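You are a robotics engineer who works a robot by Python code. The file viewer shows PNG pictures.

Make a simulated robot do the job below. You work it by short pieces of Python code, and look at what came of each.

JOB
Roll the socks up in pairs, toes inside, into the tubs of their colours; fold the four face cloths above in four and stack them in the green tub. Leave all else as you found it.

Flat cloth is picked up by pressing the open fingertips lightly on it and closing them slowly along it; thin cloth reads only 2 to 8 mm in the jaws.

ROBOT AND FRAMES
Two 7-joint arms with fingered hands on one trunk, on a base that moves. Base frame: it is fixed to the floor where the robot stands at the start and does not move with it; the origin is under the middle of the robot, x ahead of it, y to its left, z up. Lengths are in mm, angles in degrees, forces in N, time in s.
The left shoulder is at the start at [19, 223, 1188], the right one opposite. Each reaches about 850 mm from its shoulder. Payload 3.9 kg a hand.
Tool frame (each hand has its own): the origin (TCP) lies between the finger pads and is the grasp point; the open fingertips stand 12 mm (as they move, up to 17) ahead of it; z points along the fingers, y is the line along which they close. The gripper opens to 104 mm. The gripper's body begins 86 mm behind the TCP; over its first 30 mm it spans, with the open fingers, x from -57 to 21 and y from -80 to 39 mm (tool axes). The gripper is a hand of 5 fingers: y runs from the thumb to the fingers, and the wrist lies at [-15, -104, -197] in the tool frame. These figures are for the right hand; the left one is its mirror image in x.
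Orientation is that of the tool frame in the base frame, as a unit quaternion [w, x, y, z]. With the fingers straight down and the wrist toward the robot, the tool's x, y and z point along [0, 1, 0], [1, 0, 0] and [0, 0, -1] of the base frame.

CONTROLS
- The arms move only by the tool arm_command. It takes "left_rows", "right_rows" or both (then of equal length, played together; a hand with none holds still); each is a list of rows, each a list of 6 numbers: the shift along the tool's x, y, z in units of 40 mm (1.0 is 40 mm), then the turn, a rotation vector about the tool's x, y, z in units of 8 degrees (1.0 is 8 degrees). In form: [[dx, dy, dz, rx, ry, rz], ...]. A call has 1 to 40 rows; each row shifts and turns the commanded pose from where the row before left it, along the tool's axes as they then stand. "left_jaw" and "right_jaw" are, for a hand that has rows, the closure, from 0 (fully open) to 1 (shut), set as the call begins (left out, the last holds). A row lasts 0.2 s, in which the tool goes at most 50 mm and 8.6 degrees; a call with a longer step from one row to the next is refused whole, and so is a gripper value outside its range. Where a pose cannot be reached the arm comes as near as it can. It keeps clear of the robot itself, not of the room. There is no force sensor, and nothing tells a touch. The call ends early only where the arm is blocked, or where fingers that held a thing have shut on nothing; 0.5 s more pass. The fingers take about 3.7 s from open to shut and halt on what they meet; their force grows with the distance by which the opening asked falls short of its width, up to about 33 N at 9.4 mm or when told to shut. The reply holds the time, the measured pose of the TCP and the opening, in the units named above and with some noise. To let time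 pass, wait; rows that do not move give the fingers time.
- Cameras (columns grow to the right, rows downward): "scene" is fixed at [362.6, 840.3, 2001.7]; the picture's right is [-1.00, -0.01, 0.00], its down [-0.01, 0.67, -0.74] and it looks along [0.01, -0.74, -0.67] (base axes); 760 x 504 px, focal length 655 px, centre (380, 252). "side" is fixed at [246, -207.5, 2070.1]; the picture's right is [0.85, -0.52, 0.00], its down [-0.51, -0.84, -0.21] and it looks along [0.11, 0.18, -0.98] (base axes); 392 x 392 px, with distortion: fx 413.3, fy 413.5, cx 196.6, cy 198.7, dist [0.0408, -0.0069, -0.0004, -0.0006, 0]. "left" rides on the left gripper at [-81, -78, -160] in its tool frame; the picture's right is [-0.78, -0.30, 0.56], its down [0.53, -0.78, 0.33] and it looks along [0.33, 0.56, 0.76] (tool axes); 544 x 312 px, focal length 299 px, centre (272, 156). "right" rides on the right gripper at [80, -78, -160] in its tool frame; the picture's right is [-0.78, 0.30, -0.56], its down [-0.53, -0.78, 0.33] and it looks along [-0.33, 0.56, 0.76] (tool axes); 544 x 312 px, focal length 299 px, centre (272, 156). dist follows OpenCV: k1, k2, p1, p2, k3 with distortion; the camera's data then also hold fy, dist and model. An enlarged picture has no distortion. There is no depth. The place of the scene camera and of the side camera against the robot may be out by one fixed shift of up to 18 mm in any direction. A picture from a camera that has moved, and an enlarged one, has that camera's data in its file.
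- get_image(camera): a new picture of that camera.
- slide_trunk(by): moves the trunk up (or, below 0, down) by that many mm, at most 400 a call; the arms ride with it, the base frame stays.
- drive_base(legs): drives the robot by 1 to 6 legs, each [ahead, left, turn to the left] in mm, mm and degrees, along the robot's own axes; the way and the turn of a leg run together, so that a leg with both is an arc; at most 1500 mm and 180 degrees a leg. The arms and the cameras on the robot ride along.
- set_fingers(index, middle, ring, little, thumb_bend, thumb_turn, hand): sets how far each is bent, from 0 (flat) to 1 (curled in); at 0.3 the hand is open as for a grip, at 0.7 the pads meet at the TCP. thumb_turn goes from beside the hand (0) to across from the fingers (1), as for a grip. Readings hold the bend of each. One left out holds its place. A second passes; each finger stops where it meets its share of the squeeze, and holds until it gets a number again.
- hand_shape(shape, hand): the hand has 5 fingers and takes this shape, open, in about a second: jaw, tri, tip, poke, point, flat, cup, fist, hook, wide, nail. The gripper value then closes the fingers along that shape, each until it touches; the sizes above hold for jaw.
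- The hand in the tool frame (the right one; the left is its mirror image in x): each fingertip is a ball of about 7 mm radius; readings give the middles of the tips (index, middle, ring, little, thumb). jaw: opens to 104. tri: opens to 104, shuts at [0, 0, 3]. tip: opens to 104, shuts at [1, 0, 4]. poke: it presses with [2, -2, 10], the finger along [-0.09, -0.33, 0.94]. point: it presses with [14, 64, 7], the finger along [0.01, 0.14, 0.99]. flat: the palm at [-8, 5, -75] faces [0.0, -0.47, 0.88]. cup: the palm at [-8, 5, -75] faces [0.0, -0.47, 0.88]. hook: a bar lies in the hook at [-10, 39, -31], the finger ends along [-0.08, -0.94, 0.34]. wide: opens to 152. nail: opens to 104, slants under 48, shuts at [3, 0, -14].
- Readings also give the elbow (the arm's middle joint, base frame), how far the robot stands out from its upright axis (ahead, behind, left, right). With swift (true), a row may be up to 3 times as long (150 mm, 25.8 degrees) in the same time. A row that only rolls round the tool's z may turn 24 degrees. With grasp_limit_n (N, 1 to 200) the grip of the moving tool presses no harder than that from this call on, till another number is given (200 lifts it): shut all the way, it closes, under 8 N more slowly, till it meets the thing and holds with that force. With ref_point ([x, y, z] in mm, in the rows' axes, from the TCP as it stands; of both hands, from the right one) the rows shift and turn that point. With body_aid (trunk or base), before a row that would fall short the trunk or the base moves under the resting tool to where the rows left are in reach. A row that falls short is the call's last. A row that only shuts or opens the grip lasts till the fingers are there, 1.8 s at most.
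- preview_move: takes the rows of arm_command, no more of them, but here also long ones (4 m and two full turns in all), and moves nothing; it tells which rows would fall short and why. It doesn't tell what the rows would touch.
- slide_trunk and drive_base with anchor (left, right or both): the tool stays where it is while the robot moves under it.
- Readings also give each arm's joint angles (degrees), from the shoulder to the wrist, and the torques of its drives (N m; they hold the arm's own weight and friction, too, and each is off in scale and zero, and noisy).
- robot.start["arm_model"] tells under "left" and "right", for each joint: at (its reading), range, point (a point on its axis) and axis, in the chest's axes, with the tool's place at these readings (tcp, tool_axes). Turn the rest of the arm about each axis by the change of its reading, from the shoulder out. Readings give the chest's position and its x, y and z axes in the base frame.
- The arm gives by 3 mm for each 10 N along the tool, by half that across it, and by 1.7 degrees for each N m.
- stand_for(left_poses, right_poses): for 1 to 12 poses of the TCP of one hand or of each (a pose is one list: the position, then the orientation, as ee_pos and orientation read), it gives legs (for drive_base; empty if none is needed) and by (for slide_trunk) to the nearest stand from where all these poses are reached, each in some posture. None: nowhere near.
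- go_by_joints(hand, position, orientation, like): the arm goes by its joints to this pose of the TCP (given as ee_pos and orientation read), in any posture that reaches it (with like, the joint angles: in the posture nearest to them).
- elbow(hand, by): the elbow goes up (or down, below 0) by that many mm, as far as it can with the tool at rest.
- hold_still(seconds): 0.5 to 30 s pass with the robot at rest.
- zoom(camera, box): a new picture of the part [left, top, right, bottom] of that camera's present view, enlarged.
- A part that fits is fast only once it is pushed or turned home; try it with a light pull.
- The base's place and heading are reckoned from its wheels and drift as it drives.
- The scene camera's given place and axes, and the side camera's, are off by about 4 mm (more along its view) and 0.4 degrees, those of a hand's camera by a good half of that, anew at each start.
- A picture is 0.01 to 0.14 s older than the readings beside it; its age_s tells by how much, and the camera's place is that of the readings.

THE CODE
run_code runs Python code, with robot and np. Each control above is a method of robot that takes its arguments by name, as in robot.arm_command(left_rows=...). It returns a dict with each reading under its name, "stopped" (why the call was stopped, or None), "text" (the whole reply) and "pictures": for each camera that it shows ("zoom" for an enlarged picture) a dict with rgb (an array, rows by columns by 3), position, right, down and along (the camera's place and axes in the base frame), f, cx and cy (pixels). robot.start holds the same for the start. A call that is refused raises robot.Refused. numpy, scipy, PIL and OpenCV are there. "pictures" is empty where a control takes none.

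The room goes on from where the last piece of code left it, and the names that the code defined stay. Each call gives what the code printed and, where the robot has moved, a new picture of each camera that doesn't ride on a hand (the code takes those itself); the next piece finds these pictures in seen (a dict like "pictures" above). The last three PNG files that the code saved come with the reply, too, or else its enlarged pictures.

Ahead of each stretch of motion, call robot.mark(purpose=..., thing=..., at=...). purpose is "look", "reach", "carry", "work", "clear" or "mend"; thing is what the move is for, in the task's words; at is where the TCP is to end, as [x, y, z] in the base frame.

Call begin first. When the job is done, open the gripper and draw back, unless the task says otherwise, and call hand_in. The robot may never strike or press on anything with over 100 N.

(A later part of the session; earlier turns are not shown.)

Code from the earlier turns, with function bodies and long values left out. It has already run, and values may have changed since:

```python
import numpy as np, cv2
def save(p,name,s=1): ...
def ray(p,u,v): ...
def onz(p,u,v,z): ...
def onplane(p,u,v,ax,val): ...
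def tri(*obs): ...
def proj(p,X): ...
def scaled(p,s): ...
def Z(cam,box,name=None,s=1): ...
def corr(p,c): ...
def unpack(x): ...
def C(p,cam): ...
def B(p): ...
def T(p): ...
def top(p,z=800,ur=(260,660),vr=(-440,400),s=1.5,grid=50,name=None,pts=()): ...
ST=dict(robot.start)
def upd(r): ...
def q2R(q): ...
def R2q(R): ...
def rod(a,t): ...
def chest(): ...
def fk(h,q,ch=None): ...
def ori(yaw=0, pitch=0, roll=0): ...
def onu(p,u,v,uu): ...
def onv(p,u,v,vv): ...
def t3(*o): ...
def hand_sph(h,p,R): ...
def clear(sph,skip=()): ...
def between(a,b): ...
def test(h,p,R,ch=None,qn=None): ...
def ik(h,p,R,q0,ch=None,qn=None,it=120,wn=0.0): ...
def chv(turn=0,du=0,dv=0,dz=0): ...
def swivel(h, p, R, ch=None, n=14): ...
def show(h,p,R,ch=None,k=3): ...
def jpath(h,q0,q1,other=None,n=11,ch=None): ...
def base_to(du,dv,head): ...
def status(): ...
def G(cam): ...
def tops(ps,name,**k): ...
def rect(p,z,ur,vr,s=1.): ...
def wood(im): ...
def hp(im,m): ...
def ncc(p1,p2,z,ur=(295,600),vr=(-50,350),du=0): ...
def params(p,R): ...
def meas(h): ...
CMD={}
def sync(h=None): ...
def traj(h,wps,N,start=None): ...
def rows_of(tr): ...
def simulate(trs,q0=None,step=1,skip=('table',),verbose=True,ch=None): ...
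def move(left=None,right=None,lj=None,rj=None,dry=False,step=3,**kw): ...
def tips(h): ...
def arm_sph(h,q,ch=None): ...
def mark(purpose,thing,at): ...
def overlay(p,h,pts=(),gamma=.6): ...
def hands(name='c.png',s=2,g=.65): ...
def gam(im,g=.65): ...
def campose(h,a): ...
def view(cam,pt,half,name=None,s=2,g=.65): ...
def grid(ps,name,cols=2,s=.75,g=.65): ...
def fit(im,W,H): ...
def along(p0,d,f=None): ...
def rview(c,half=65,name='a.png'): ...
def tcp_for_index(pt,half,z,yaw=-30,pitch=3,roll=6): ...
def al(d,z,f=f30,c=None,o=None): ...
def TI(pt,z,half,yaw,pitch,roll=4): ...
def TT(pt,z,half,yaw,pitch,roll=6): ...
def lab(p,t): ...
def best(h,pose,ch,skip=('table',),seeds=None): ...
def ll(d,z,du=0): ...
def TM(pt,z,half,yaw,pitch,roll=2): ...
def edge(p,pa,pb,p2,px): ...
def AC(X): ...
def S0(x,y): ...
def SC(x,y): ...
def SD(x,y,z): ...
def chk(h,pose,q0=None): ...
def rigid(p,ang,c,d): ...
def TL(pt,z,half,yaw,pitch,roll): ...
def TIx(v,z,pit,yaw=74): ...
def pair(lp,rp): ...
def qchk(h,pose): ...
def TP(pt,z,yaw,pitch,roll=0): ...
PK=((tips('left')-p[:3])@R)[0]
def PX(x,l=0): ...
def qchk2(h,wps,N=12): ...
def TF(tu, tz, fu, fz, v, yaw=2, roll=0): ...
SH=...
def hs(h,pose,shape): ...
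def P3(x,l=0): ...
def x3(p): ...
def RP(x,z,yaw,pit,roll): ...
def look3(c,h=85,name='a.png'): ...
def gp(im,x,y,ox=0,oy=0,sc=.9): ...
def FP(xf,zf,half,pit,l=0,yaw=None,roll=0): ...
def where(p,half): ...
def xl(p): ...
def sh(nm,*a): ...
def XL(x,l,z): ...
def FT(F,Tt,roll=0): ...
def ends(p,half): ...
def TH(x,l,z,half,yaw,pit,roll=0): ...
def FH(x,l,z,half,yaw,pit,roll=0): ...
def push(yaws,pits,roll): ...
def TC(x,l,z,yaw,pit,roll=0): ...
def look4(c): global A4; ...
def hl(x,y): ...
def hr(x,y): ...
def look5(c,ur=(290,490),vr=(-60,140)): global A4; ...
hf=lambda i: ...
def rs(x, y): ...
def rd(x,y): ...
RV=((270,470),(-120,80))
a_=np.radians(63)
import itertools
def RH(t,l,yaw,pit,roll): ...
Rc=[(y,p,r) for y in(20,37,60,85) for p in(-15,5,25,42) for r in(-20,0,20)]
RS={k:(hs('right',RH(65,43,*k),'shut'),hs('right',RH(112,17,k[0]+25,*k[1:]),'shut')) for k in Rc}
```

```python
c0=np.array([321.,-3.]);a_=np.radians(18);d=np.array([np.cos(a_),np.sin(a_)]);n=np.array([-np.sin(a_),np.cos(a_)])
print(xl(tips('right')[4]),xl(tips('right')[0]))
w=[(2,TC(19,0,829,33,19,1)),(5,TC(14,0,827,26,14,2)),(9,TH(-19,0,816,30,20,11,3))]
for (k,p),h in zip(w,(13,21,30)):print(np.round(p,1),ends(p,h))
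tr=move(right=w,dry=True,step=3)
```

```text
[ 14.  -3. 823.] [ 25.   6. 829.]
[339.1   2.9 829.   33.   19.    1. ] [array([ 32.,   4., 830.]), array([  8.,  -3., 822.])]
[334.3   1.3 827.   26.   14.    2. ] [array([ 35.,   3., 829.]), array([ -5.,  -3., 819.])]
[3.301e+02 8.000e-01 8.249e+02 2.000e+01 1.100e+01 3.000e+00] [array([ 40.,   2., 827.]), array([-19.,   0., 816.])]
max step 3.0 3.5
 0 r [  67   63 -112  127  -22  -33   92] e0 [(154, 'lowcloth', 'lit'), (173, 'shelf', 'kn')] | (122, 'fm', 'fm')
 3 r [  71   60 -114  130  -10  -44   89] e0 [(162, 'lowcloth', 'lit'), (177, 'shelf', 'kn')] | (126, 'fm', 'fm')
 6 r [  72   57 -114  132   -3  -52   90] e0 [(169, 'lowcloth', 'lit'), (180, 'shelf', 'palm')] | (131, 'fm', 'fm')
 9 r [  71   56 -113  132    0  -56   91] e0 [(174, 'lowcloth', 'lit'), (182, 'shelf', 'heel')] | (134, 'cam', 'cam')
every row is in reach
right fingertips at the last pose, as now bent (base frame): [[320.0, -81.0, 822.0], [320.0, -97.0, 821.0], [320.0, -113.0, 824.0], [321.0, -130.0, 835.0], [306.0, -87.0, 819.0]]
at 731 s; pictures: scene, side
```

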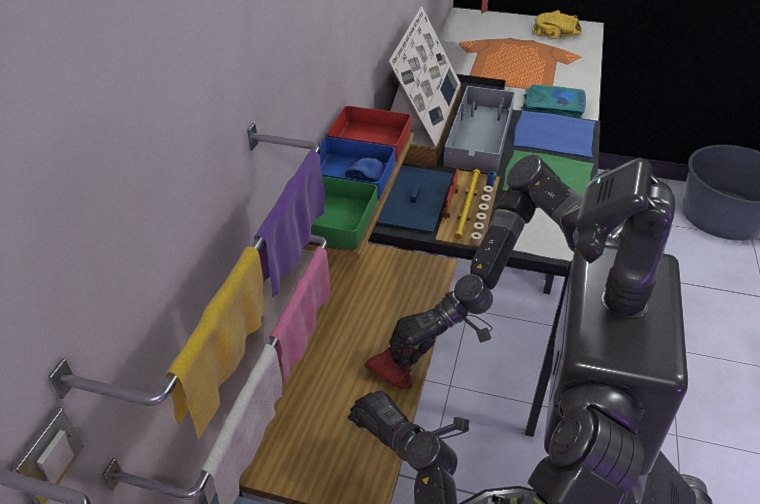

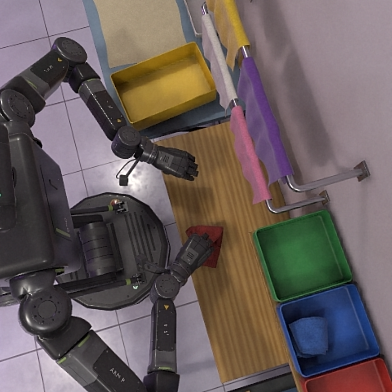

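```python
w=[(2,TC(19,0,833,35,25,1)),(5,TC(15,0,836,29,26,2)),(9,TH(-18,0,819,31,23,24,3))]
for (k,p),h in zip(w,(13,21,31)):print(np.round(p,1),ends(p,h))
print(qchk2('right',w,9)[0].round())
mark('mend','red socks',w[-1][1])
r=move(right=w,rj=0.54)
print(tips('right'))
look5((350,0,815),ur=RV[0],vr=RV[1])
```

```text
[339.1   2.9 833.   35.   25.    1. ] [array([ 32.,   4., 836.]), array([  9.,  -3., 825.])]
[335.3   1.6 836.   29.   26.    2. ] [array([ 35.,   4., 842.]), array([ -2.,  -3., 824.])]
[328.8   1.8 834.5  23.   24.    3. ] [array([ 38.,   5., 844.]), array([-18.,   0., 819.])]
[  59.   61. -109.  133.  -24.  -52.   97.]
right at [328.4   2.5 834.6  23.   24.    2.8] off [-0.4  0.7  0.1  0.  -0.  -0.2] gap 47.0 elb [ 130. -365. 1087.]
[[354.   19.4 844. ]
 [360.4   4.6 843.2]
 [365.3 -11.3 846. ]
 [370.9 -27.1 857.3]
 [301.8  -8.4 819.1]]
at 734 s; pictures: scene, side, a.png
```

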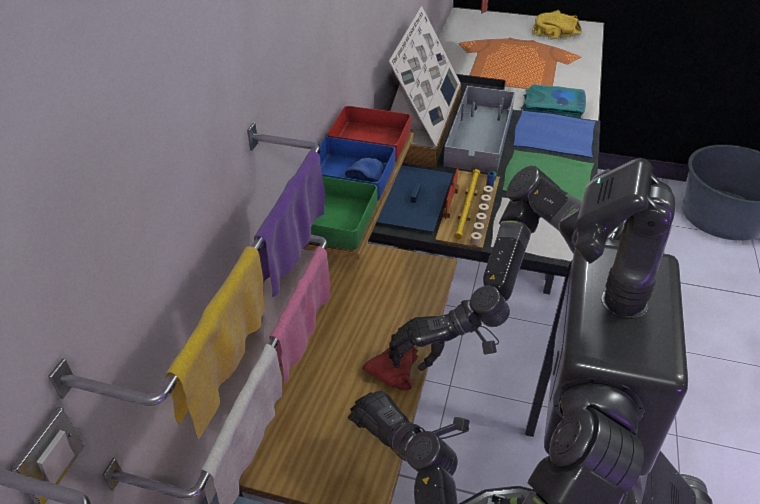

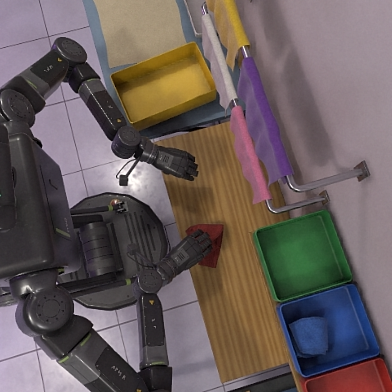

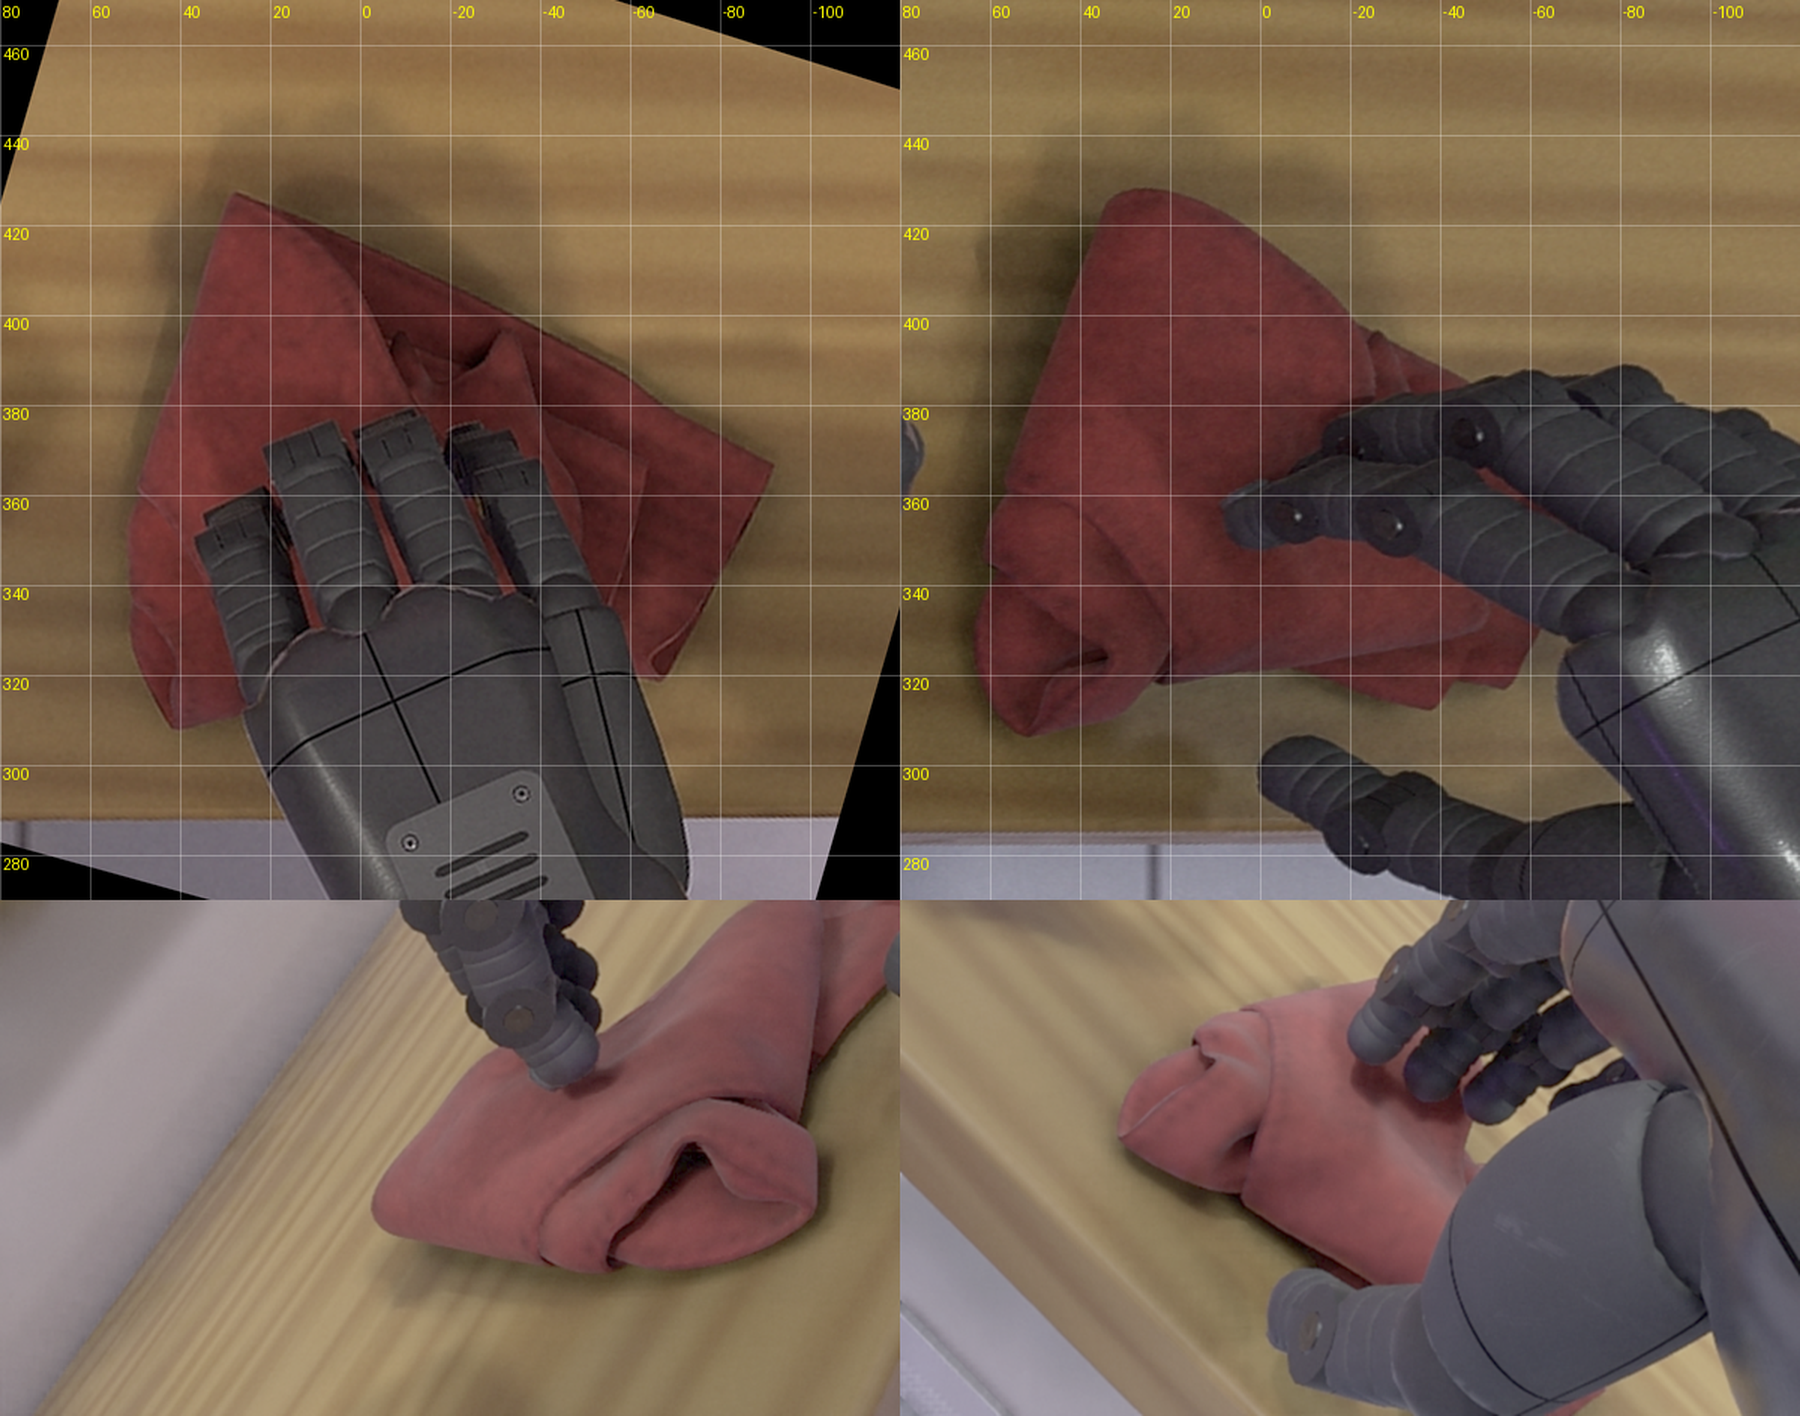

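```python
c0=np.array([322.,1.]);a_=np.radians(17);d=np.array([np.cos(a_),np.sin(a_)]);n=np.array([-np.sin(a_),np.cos(a_)])
h=30.5
w=[(2,TH(-18,0,812,h,20,21,3)),(5,TH(-18,0,809.7,h,19,12,3))]
for k,p in w:print(np.round(p,1),ends(p,h))
print(qchk2('right',w,5)[0].round())
mark('reach','red socks',w[-1][1])
r=move(right=w)
print(tips('right'))
a,s,l,b=look3((335,5,815),55)
```

```text
[330.5   4.9 825.9  20.   21.    3. ] [array([ 39.,   3., 834.]), array([-18.,   0., 812.])]
[332.4   5.1 819.2  19.   12.    3. ] [array([ 42.,   2., 822.]), array([-18.,   0., 810.])]
[  65.   56. -108.  131.   -2.  -58.   90.]
right at [331.6   4.4 818.9  19.2  12.1   3.2] off [-0.8 -0.7 -0.3  0.2  0.1  0.2] gap 48.0 elb [ 162. -347. 1095.]
[[359.5  19.9 822. ]
 [364.8   4.7 821. ]
 [369.3 -11.3 824. ]
 [376.  -26.7 835.1]
 [301.9  -5.6 809.6]]
at 736 s; pictures: scene, side, a.png
```

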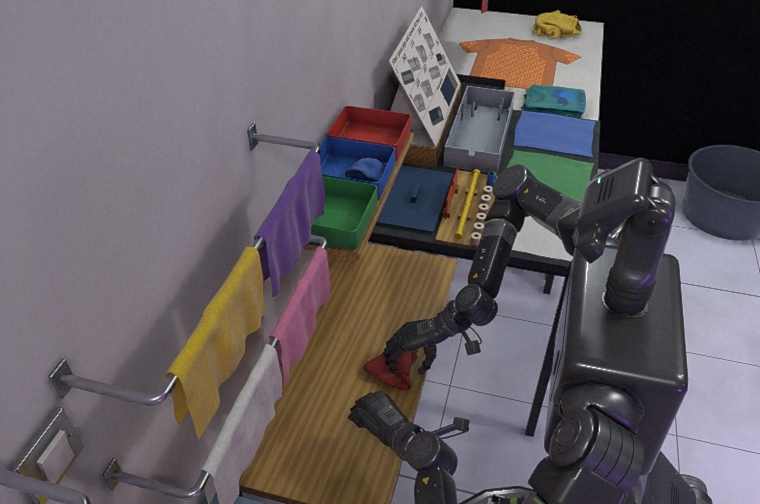

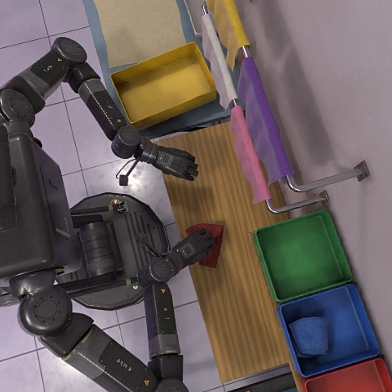

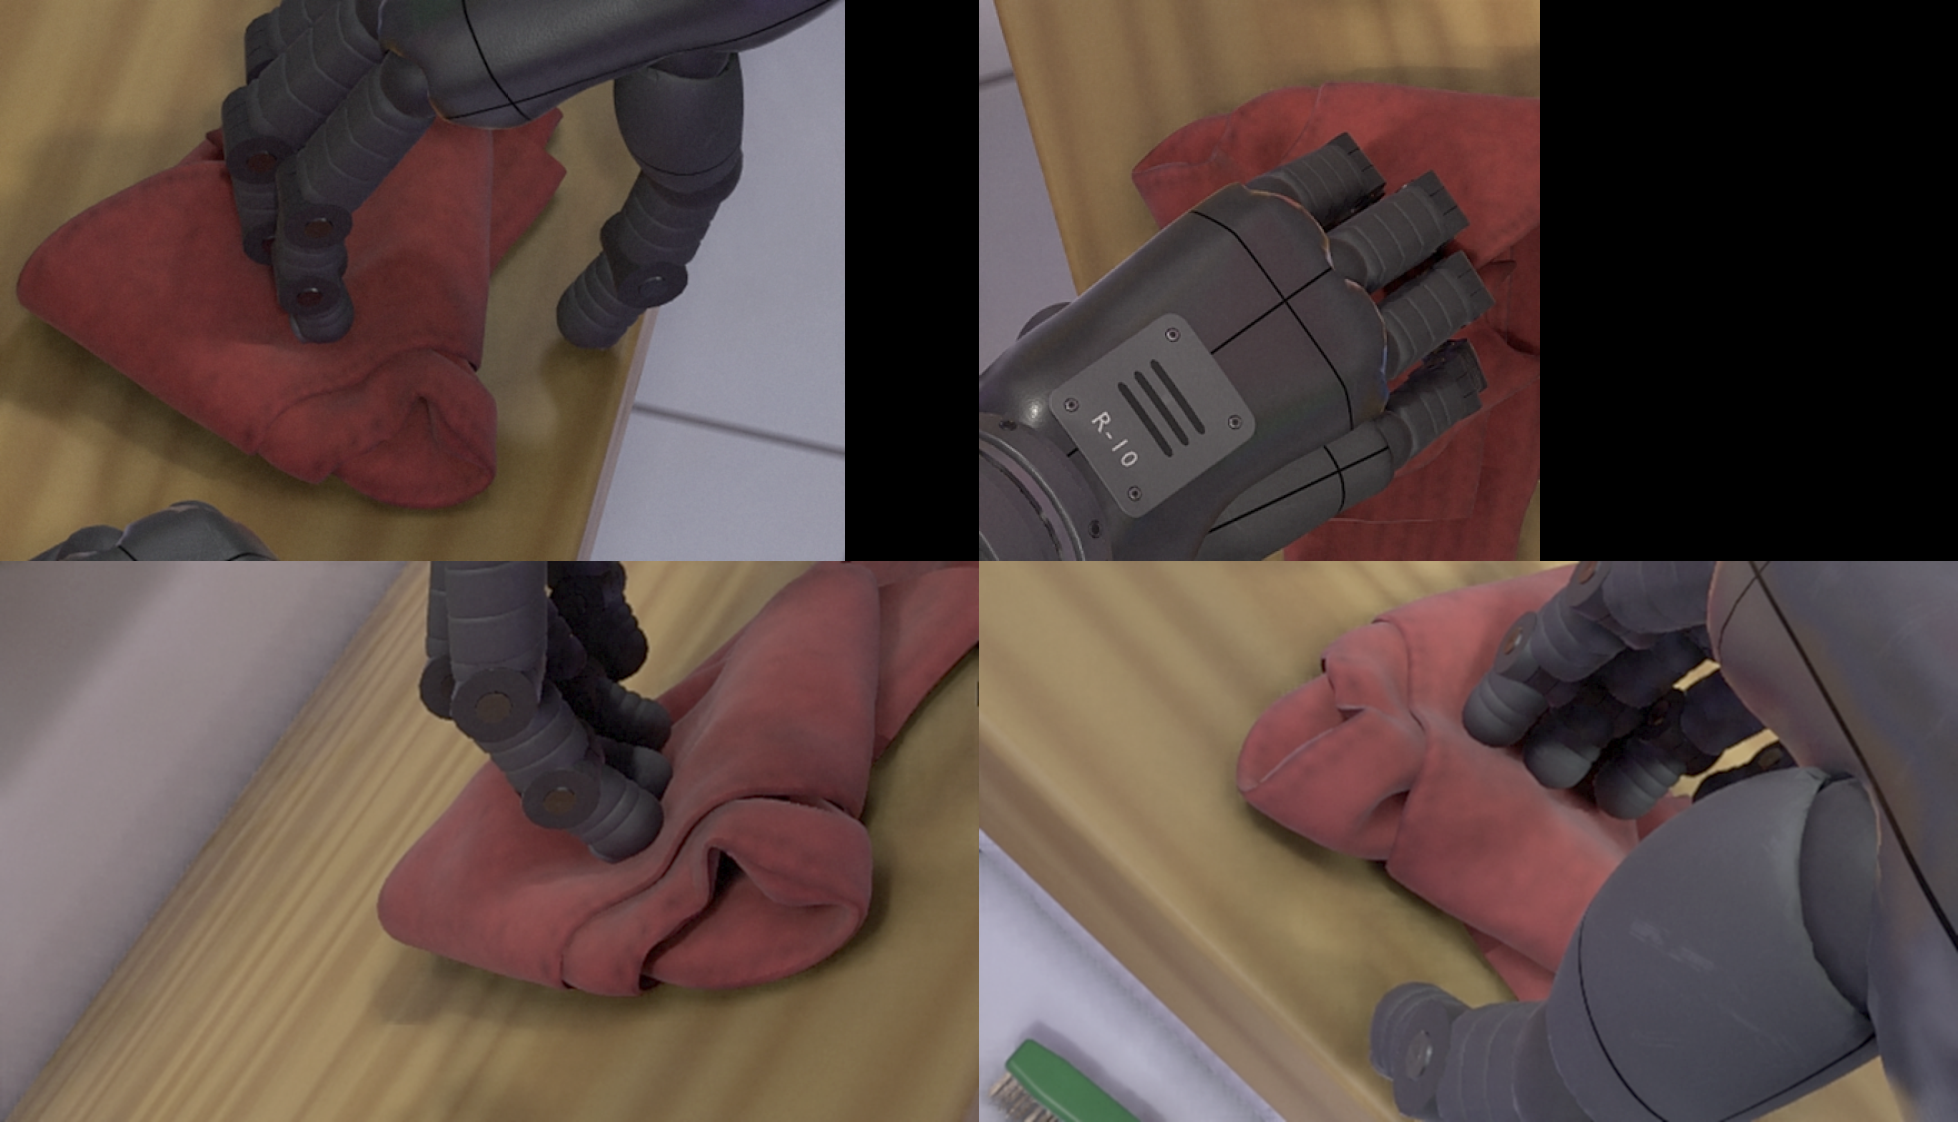

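```python
w=[(1,FH(42.5,2,822,30,19,12,3)),(5,FH(42.5,2,822.5,23,19,15.5,3)),(9,FH(42,2,823.5,15.5,19,19,3)),(10,FH(42,2,824,14.5,19,20,3))]
for (k,p),h in zip(w,(30,23,15.5,14.5)):print(np.round(p,1),ends(p,h))
print(qchk2('right',w,10)[0].round())
mark('work','red socks',w[-1][1])
r=move(right=w,rj=0.86,grasp_limit_n=5)
print(tips('right'))
a,s,l,b=look3((345,8,818),50)
```

```text
[333.7   5.4 819.   19.   12.    3. ] [array([ 42.,   2., 822.]), array([-16.,  -0., 810.])]
[340.3   7.7 819.5  19.   15.5   3. ] [array([ 42.,   2., 822.]), array([ -2.,   0., 810.])]
[346.8   9.9 821.6  19.   19.    3. ] [array([ 42.,   2., 824.]), array([ 13.,   1., 813.])]
[347.7  10.2 822.1  19.   20.    3. ] [array([ 42.,   2., 824.]), array([ 15.,   1., 814.])]
[  61.   56. -107.  129.  -15.  -57.   95.]
right at [347.    9.4 821.4  19.1  19.9   2.9] off [-0.7 -0.8 -0.7  0.1 -0.1 -0.1] gap 13.9 elb [ 155. -347. 1080.]
[[356.2  19.3 821.9]
 [362.6   3.2 821.3]
 [362.6 -13.7 823.1]
 [366.1 -28.6 833.5]
 [334.5   5.7 814.4]]
at 738 s; pictures: scene, side, a.png
```

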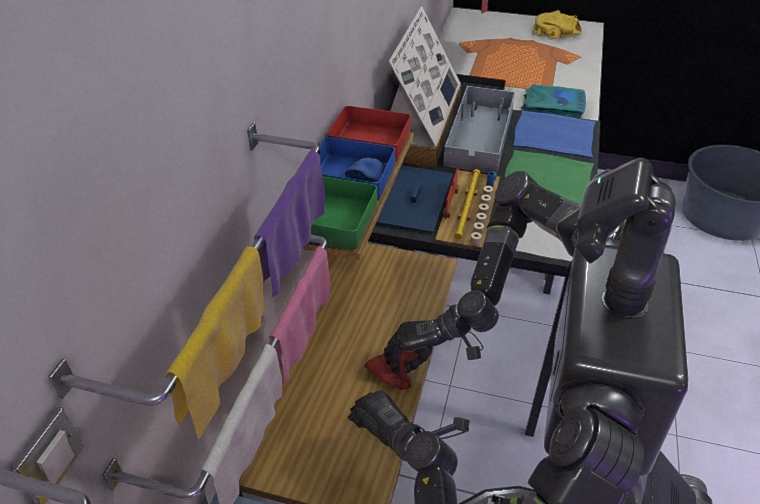

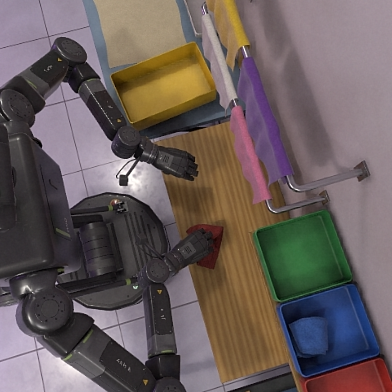

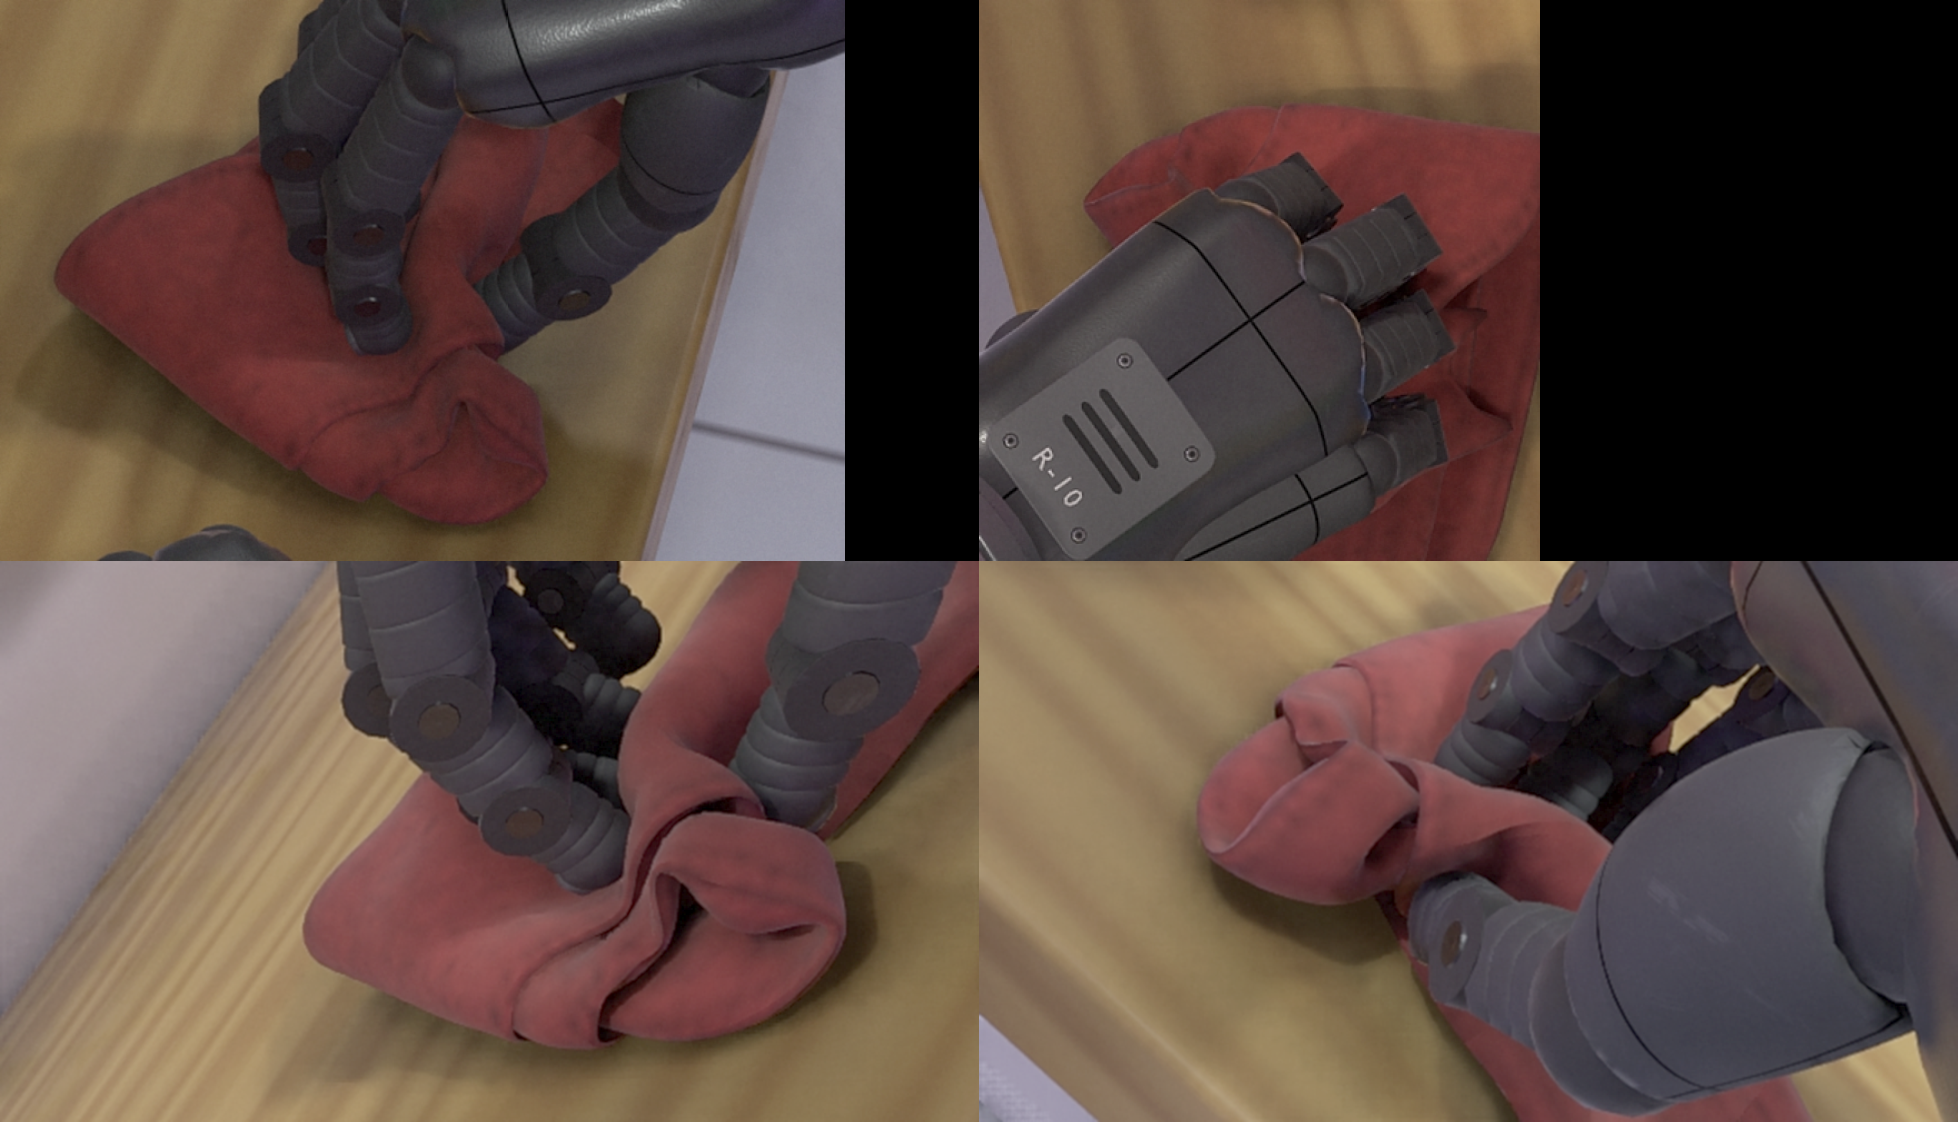

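```python
w=[(3,FH(41.5,2,824,11,19,21,3)),(4,FH(41.5,2,824,11,19,21,3))]
r=move(right=w,rj=1.0,grasp_limit_n=5)
print(tips('right'),ST['right_fingertips'])
a,s,l,b=look3((350,8,820),50)
```

```text
right at [350.   10.9 822.9  19.2  21.1   2.7] off [-0.3 -0.2 -0.2  0.2  0.1 -0.3] gap 6.5 elb [ 154. -347. 1078.]
[[357.4  20.9 822.6]
 [363.9   4.5 822.2]
 [363.7 -13.  823.8]
 [367.  -29.6 834.5]
 [340.5   8.1 817.8]] [[6.8, 9.4, 4.3], [-10.9, 10.0, 4.1], [-27.1, 5.1, -0.3], [-43.4, 6.7, -11.9], [0.4, -11.1, 1.2]]
at 740 s; pictures: scene, side, a.png
```

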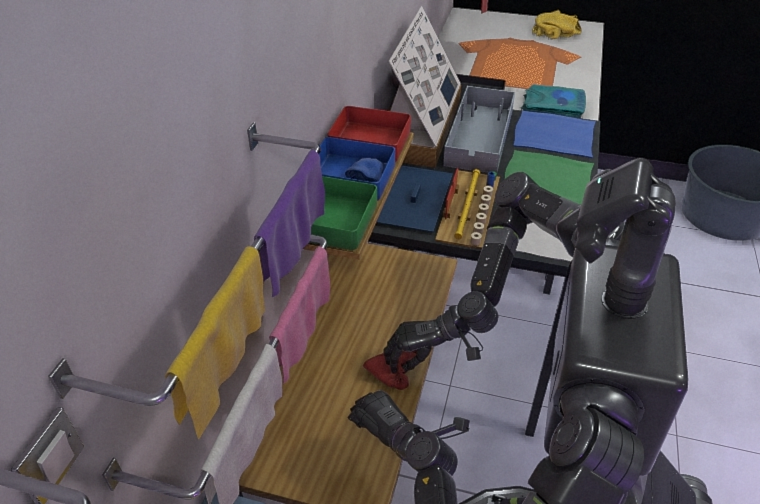

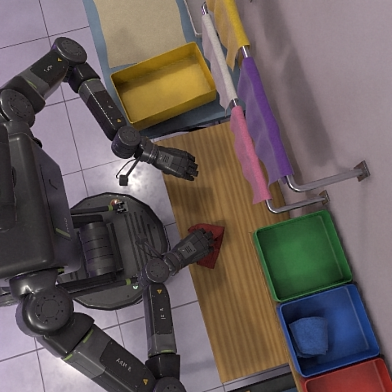

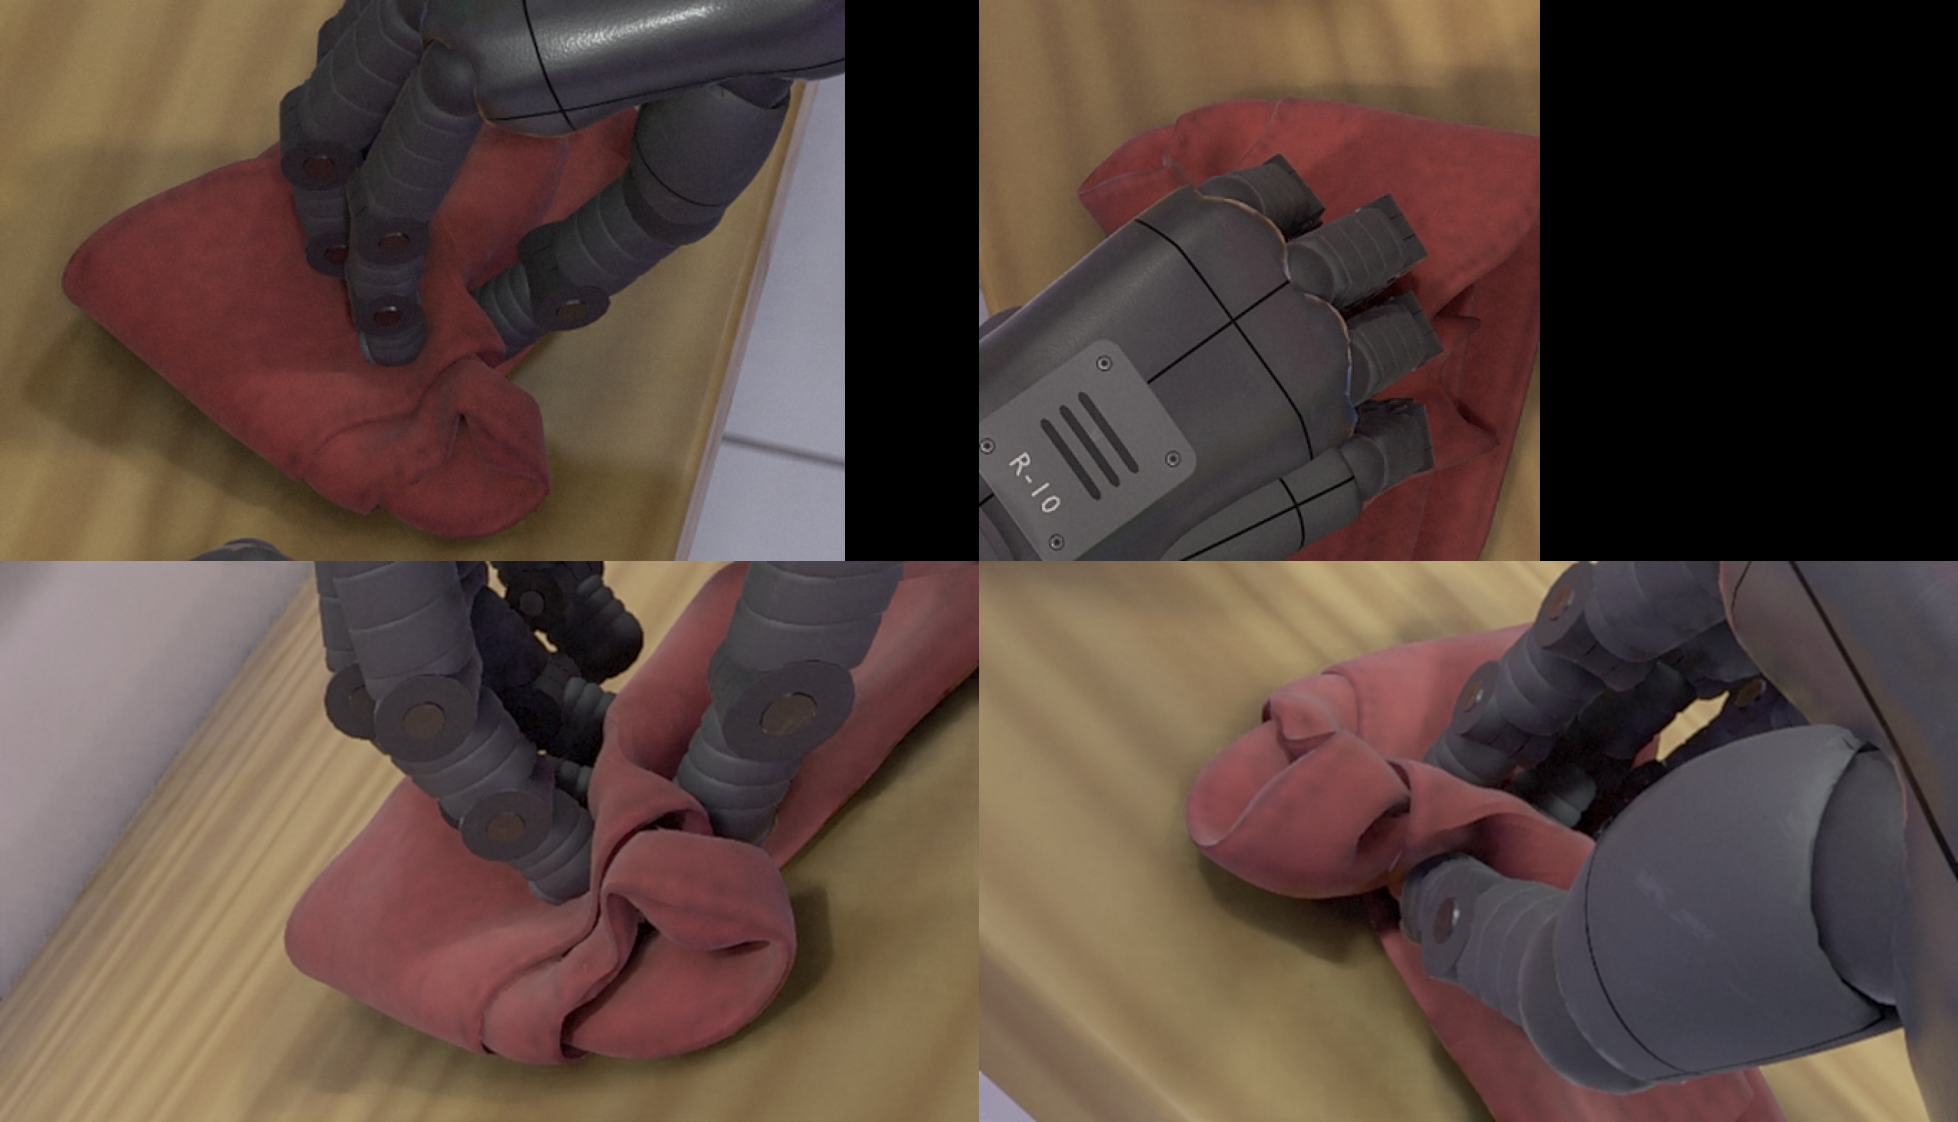

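```python
c0=np.array([344.,-78.]);a_=np.radians(63);d=np.array([np.cos(a_),np.sin(a_)]);n=np.array([-np.sin(a_),np.cos(a_)])
h=10.5
print(ends(CMD['right'],h))
w=[(3,FH(88,26,841,h,22,23,2)),(6,FH(92,18,851,h,35,26,1)),(10,FH(97,8,852,h,56,28,-1))]
for k,p in w:print(np.round(p,1),ends(p,h))
tr=move(right=w,dry=True,step=2)
```

```text
[array([ 90.,  27., 824.]), array([ 76.,  41., 816.])]
[350.7   8.  839.9  22.   23.    2. ] [array([ 88.,  26., 841.]), array([ 73.,  39., 833.])]
[360.8   5.9 849.4  35.   26.    1. ] [array([ 92.,  18., 851.]), array([ 75.,  27., 842.])]
[374.8   3.1 850.   56.   28.   -1. ] [array([ 97.,   8., 852.]), array([ 79.,  10., 842.])]
max step 7.3 6.7
 0 r [  60   56 -106  129  -16  -57   96] e0 [(163, 'lowcloth', 'lit'), (183, 'shelf', 'kn')] | (125, 'fm', 'fm')
 2 r [  61   57 -106  130  -17  -56   95] e0 [(154, 'lowcloth', 'lit'), (173, 'shelf', 'kn')] | (123, 'fm', 'fm')
 4 r [  62   60 -107  131  -19  -50   94] e0 [(143, 'lowcloth', 'lit'), (162, 'shelf', 'kn')] | (120, 'fm', 'fm')
 6 r [  65   63 -107  127  -22  -34   93] e0 [(131, 'lowcloth', 'lit'), (152, 'shelf', 'kn')] | (117, 'fm', 'fm')
 8 r [  66   65 -105  120  -27  -15   93] e0 [(122, 'lowcloth', 'lit'), (145, 'shelf', 'kn')] | (115, 'fm', 'fm')
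10 r [ 64  65 -99 115 -32  -2  94] e0 [(117, 'lowcloth', 'lit'), (138, 'shelf', 'palm')] | (115, 'fm', 'fm')
every row is in reach
right fingertips at the last pose, as now bent (base frame): [[366.0, -84.0, 851.0], [377.0, -97.0, 851.0], [382.0, -114.0, 853.0], [389.0, -128.0, 864.0], [355.0, -102.0, 843.0]]
at 740 s; pictures: scene, side
```

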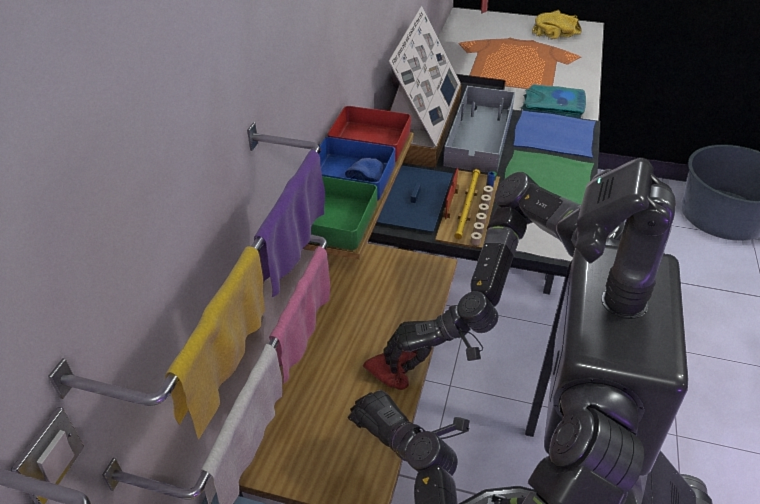

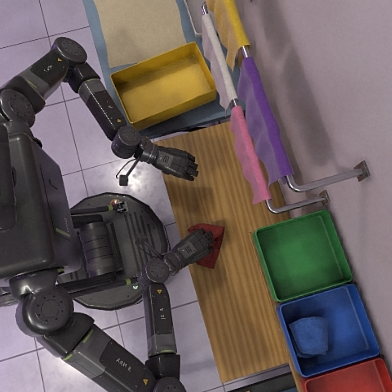

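```python
w=[(3,FH(88,26,841,h,21,22,2)),(6,FH(91,19,851,h,33,22,1)),(10,FH(95,10,852,h,52,21,-1))]
print(qchk2('right',w,10)[0].round())
mark('work','red socks',w[-1][1])
r=move(right=w)
RV=((280,480),(-120,80))
look5((372,8,825),ur=RV[0],vr=RV[1])
```

```text
[  81.   62. -117.  120.   -4.  -13.   75.]
right at [370.4   1.8 849.9  52.2  21.1  -0.9] off [-1.1 -0.8 -1.4  0.2  0.1  0.1] gap 7.0 elb [ 150. -369. 1147.]
at 742 s; pictures: scene, side, a.png
```

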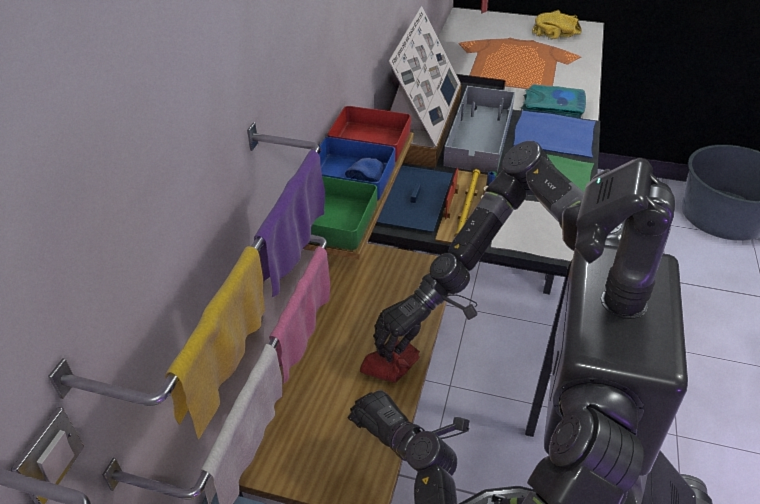

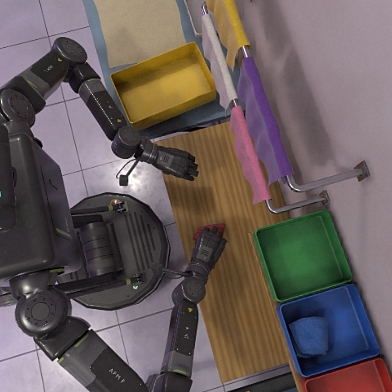

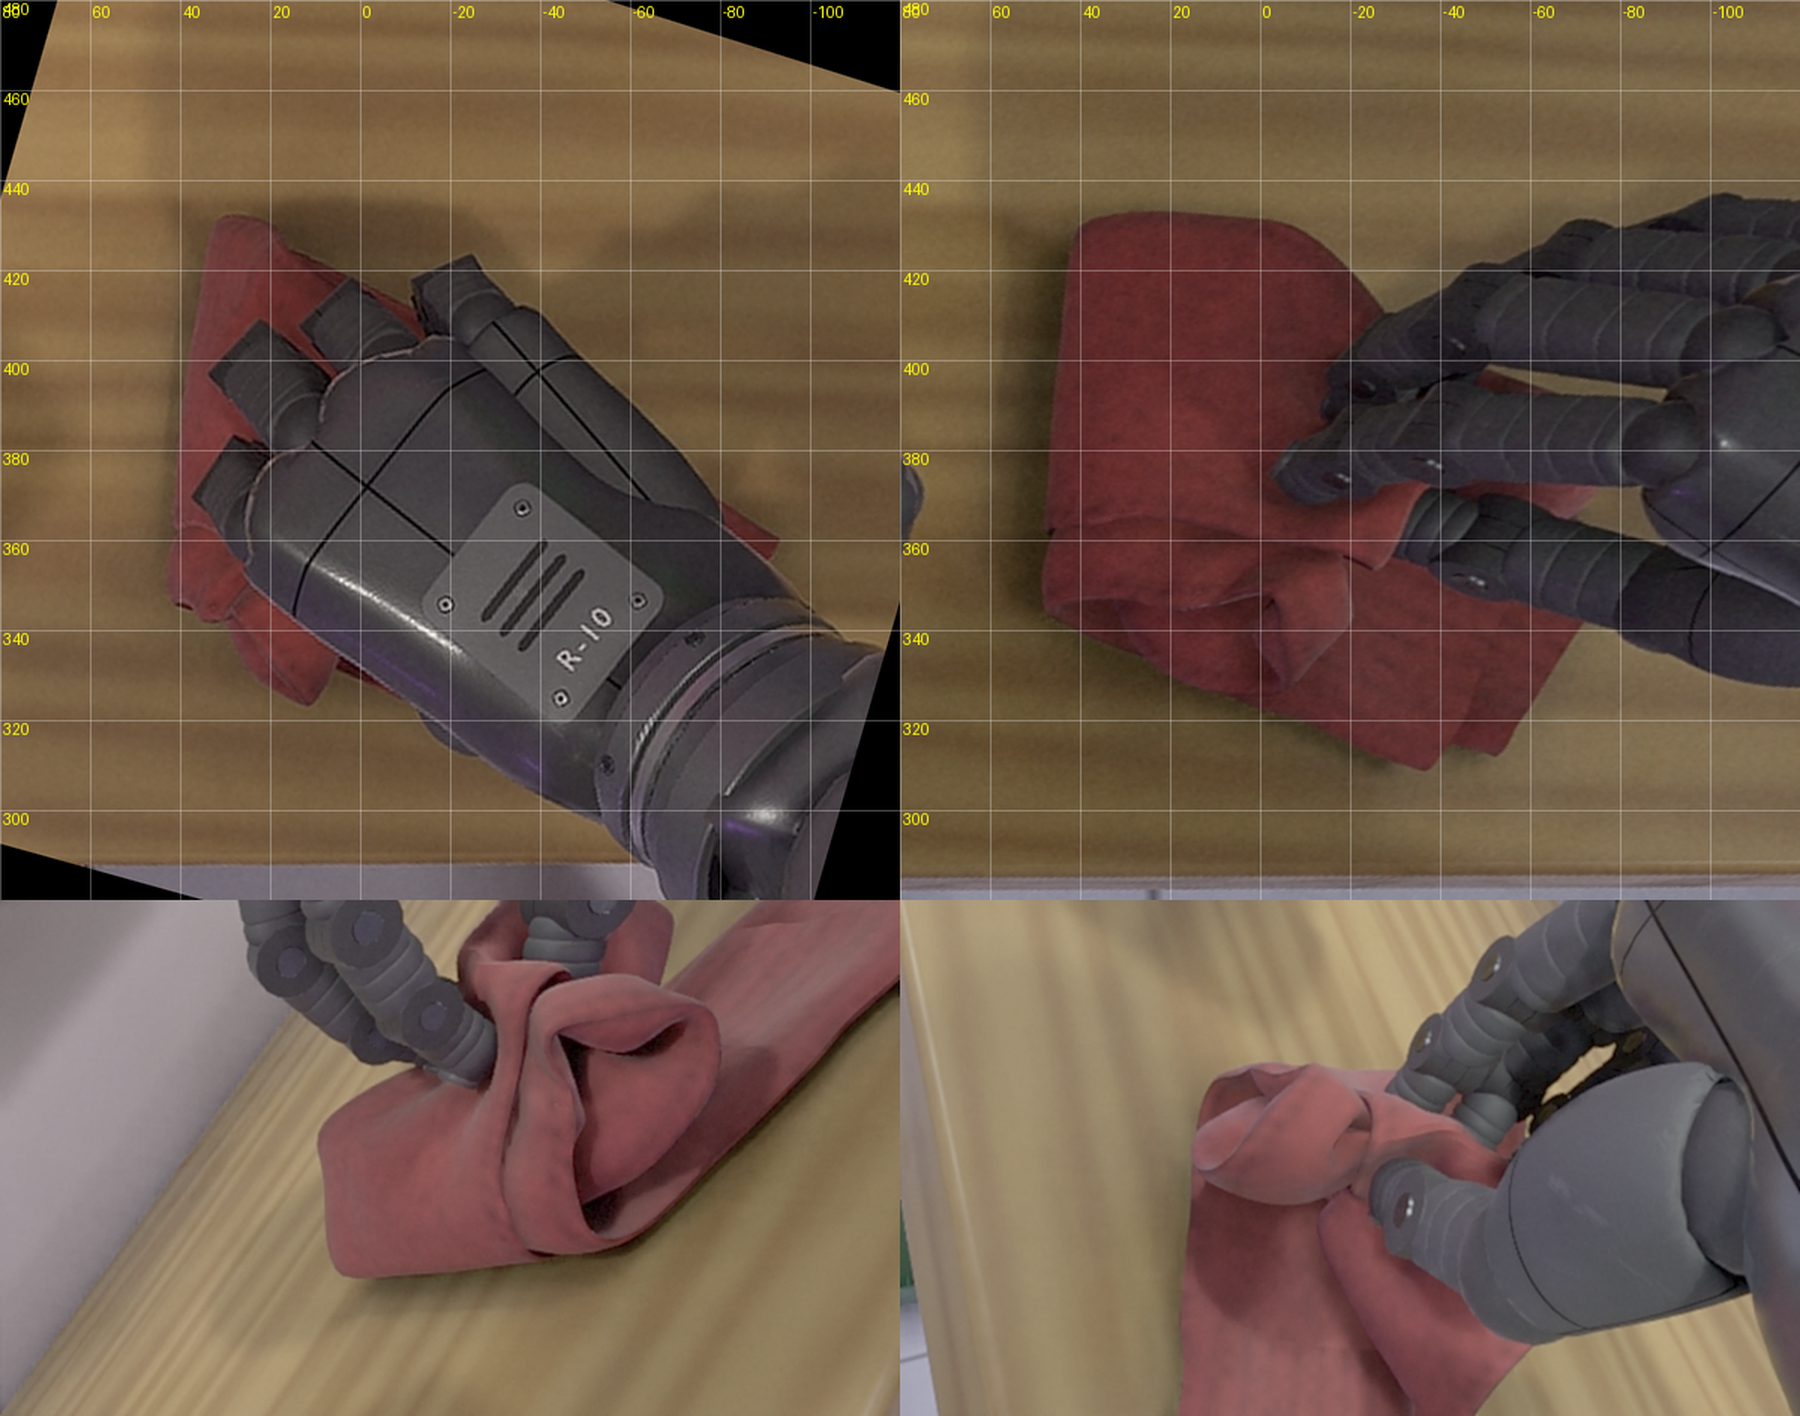

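```python
a,s,l,b=look3((370,0,820),62)
gr=G('right');save(gam(cv2.resize(C(gr,'right')['rgb'],None,fx=2,fy=2),.55),'b.png')
```

```text
at 742 s; pictures: a.png, b.png
```

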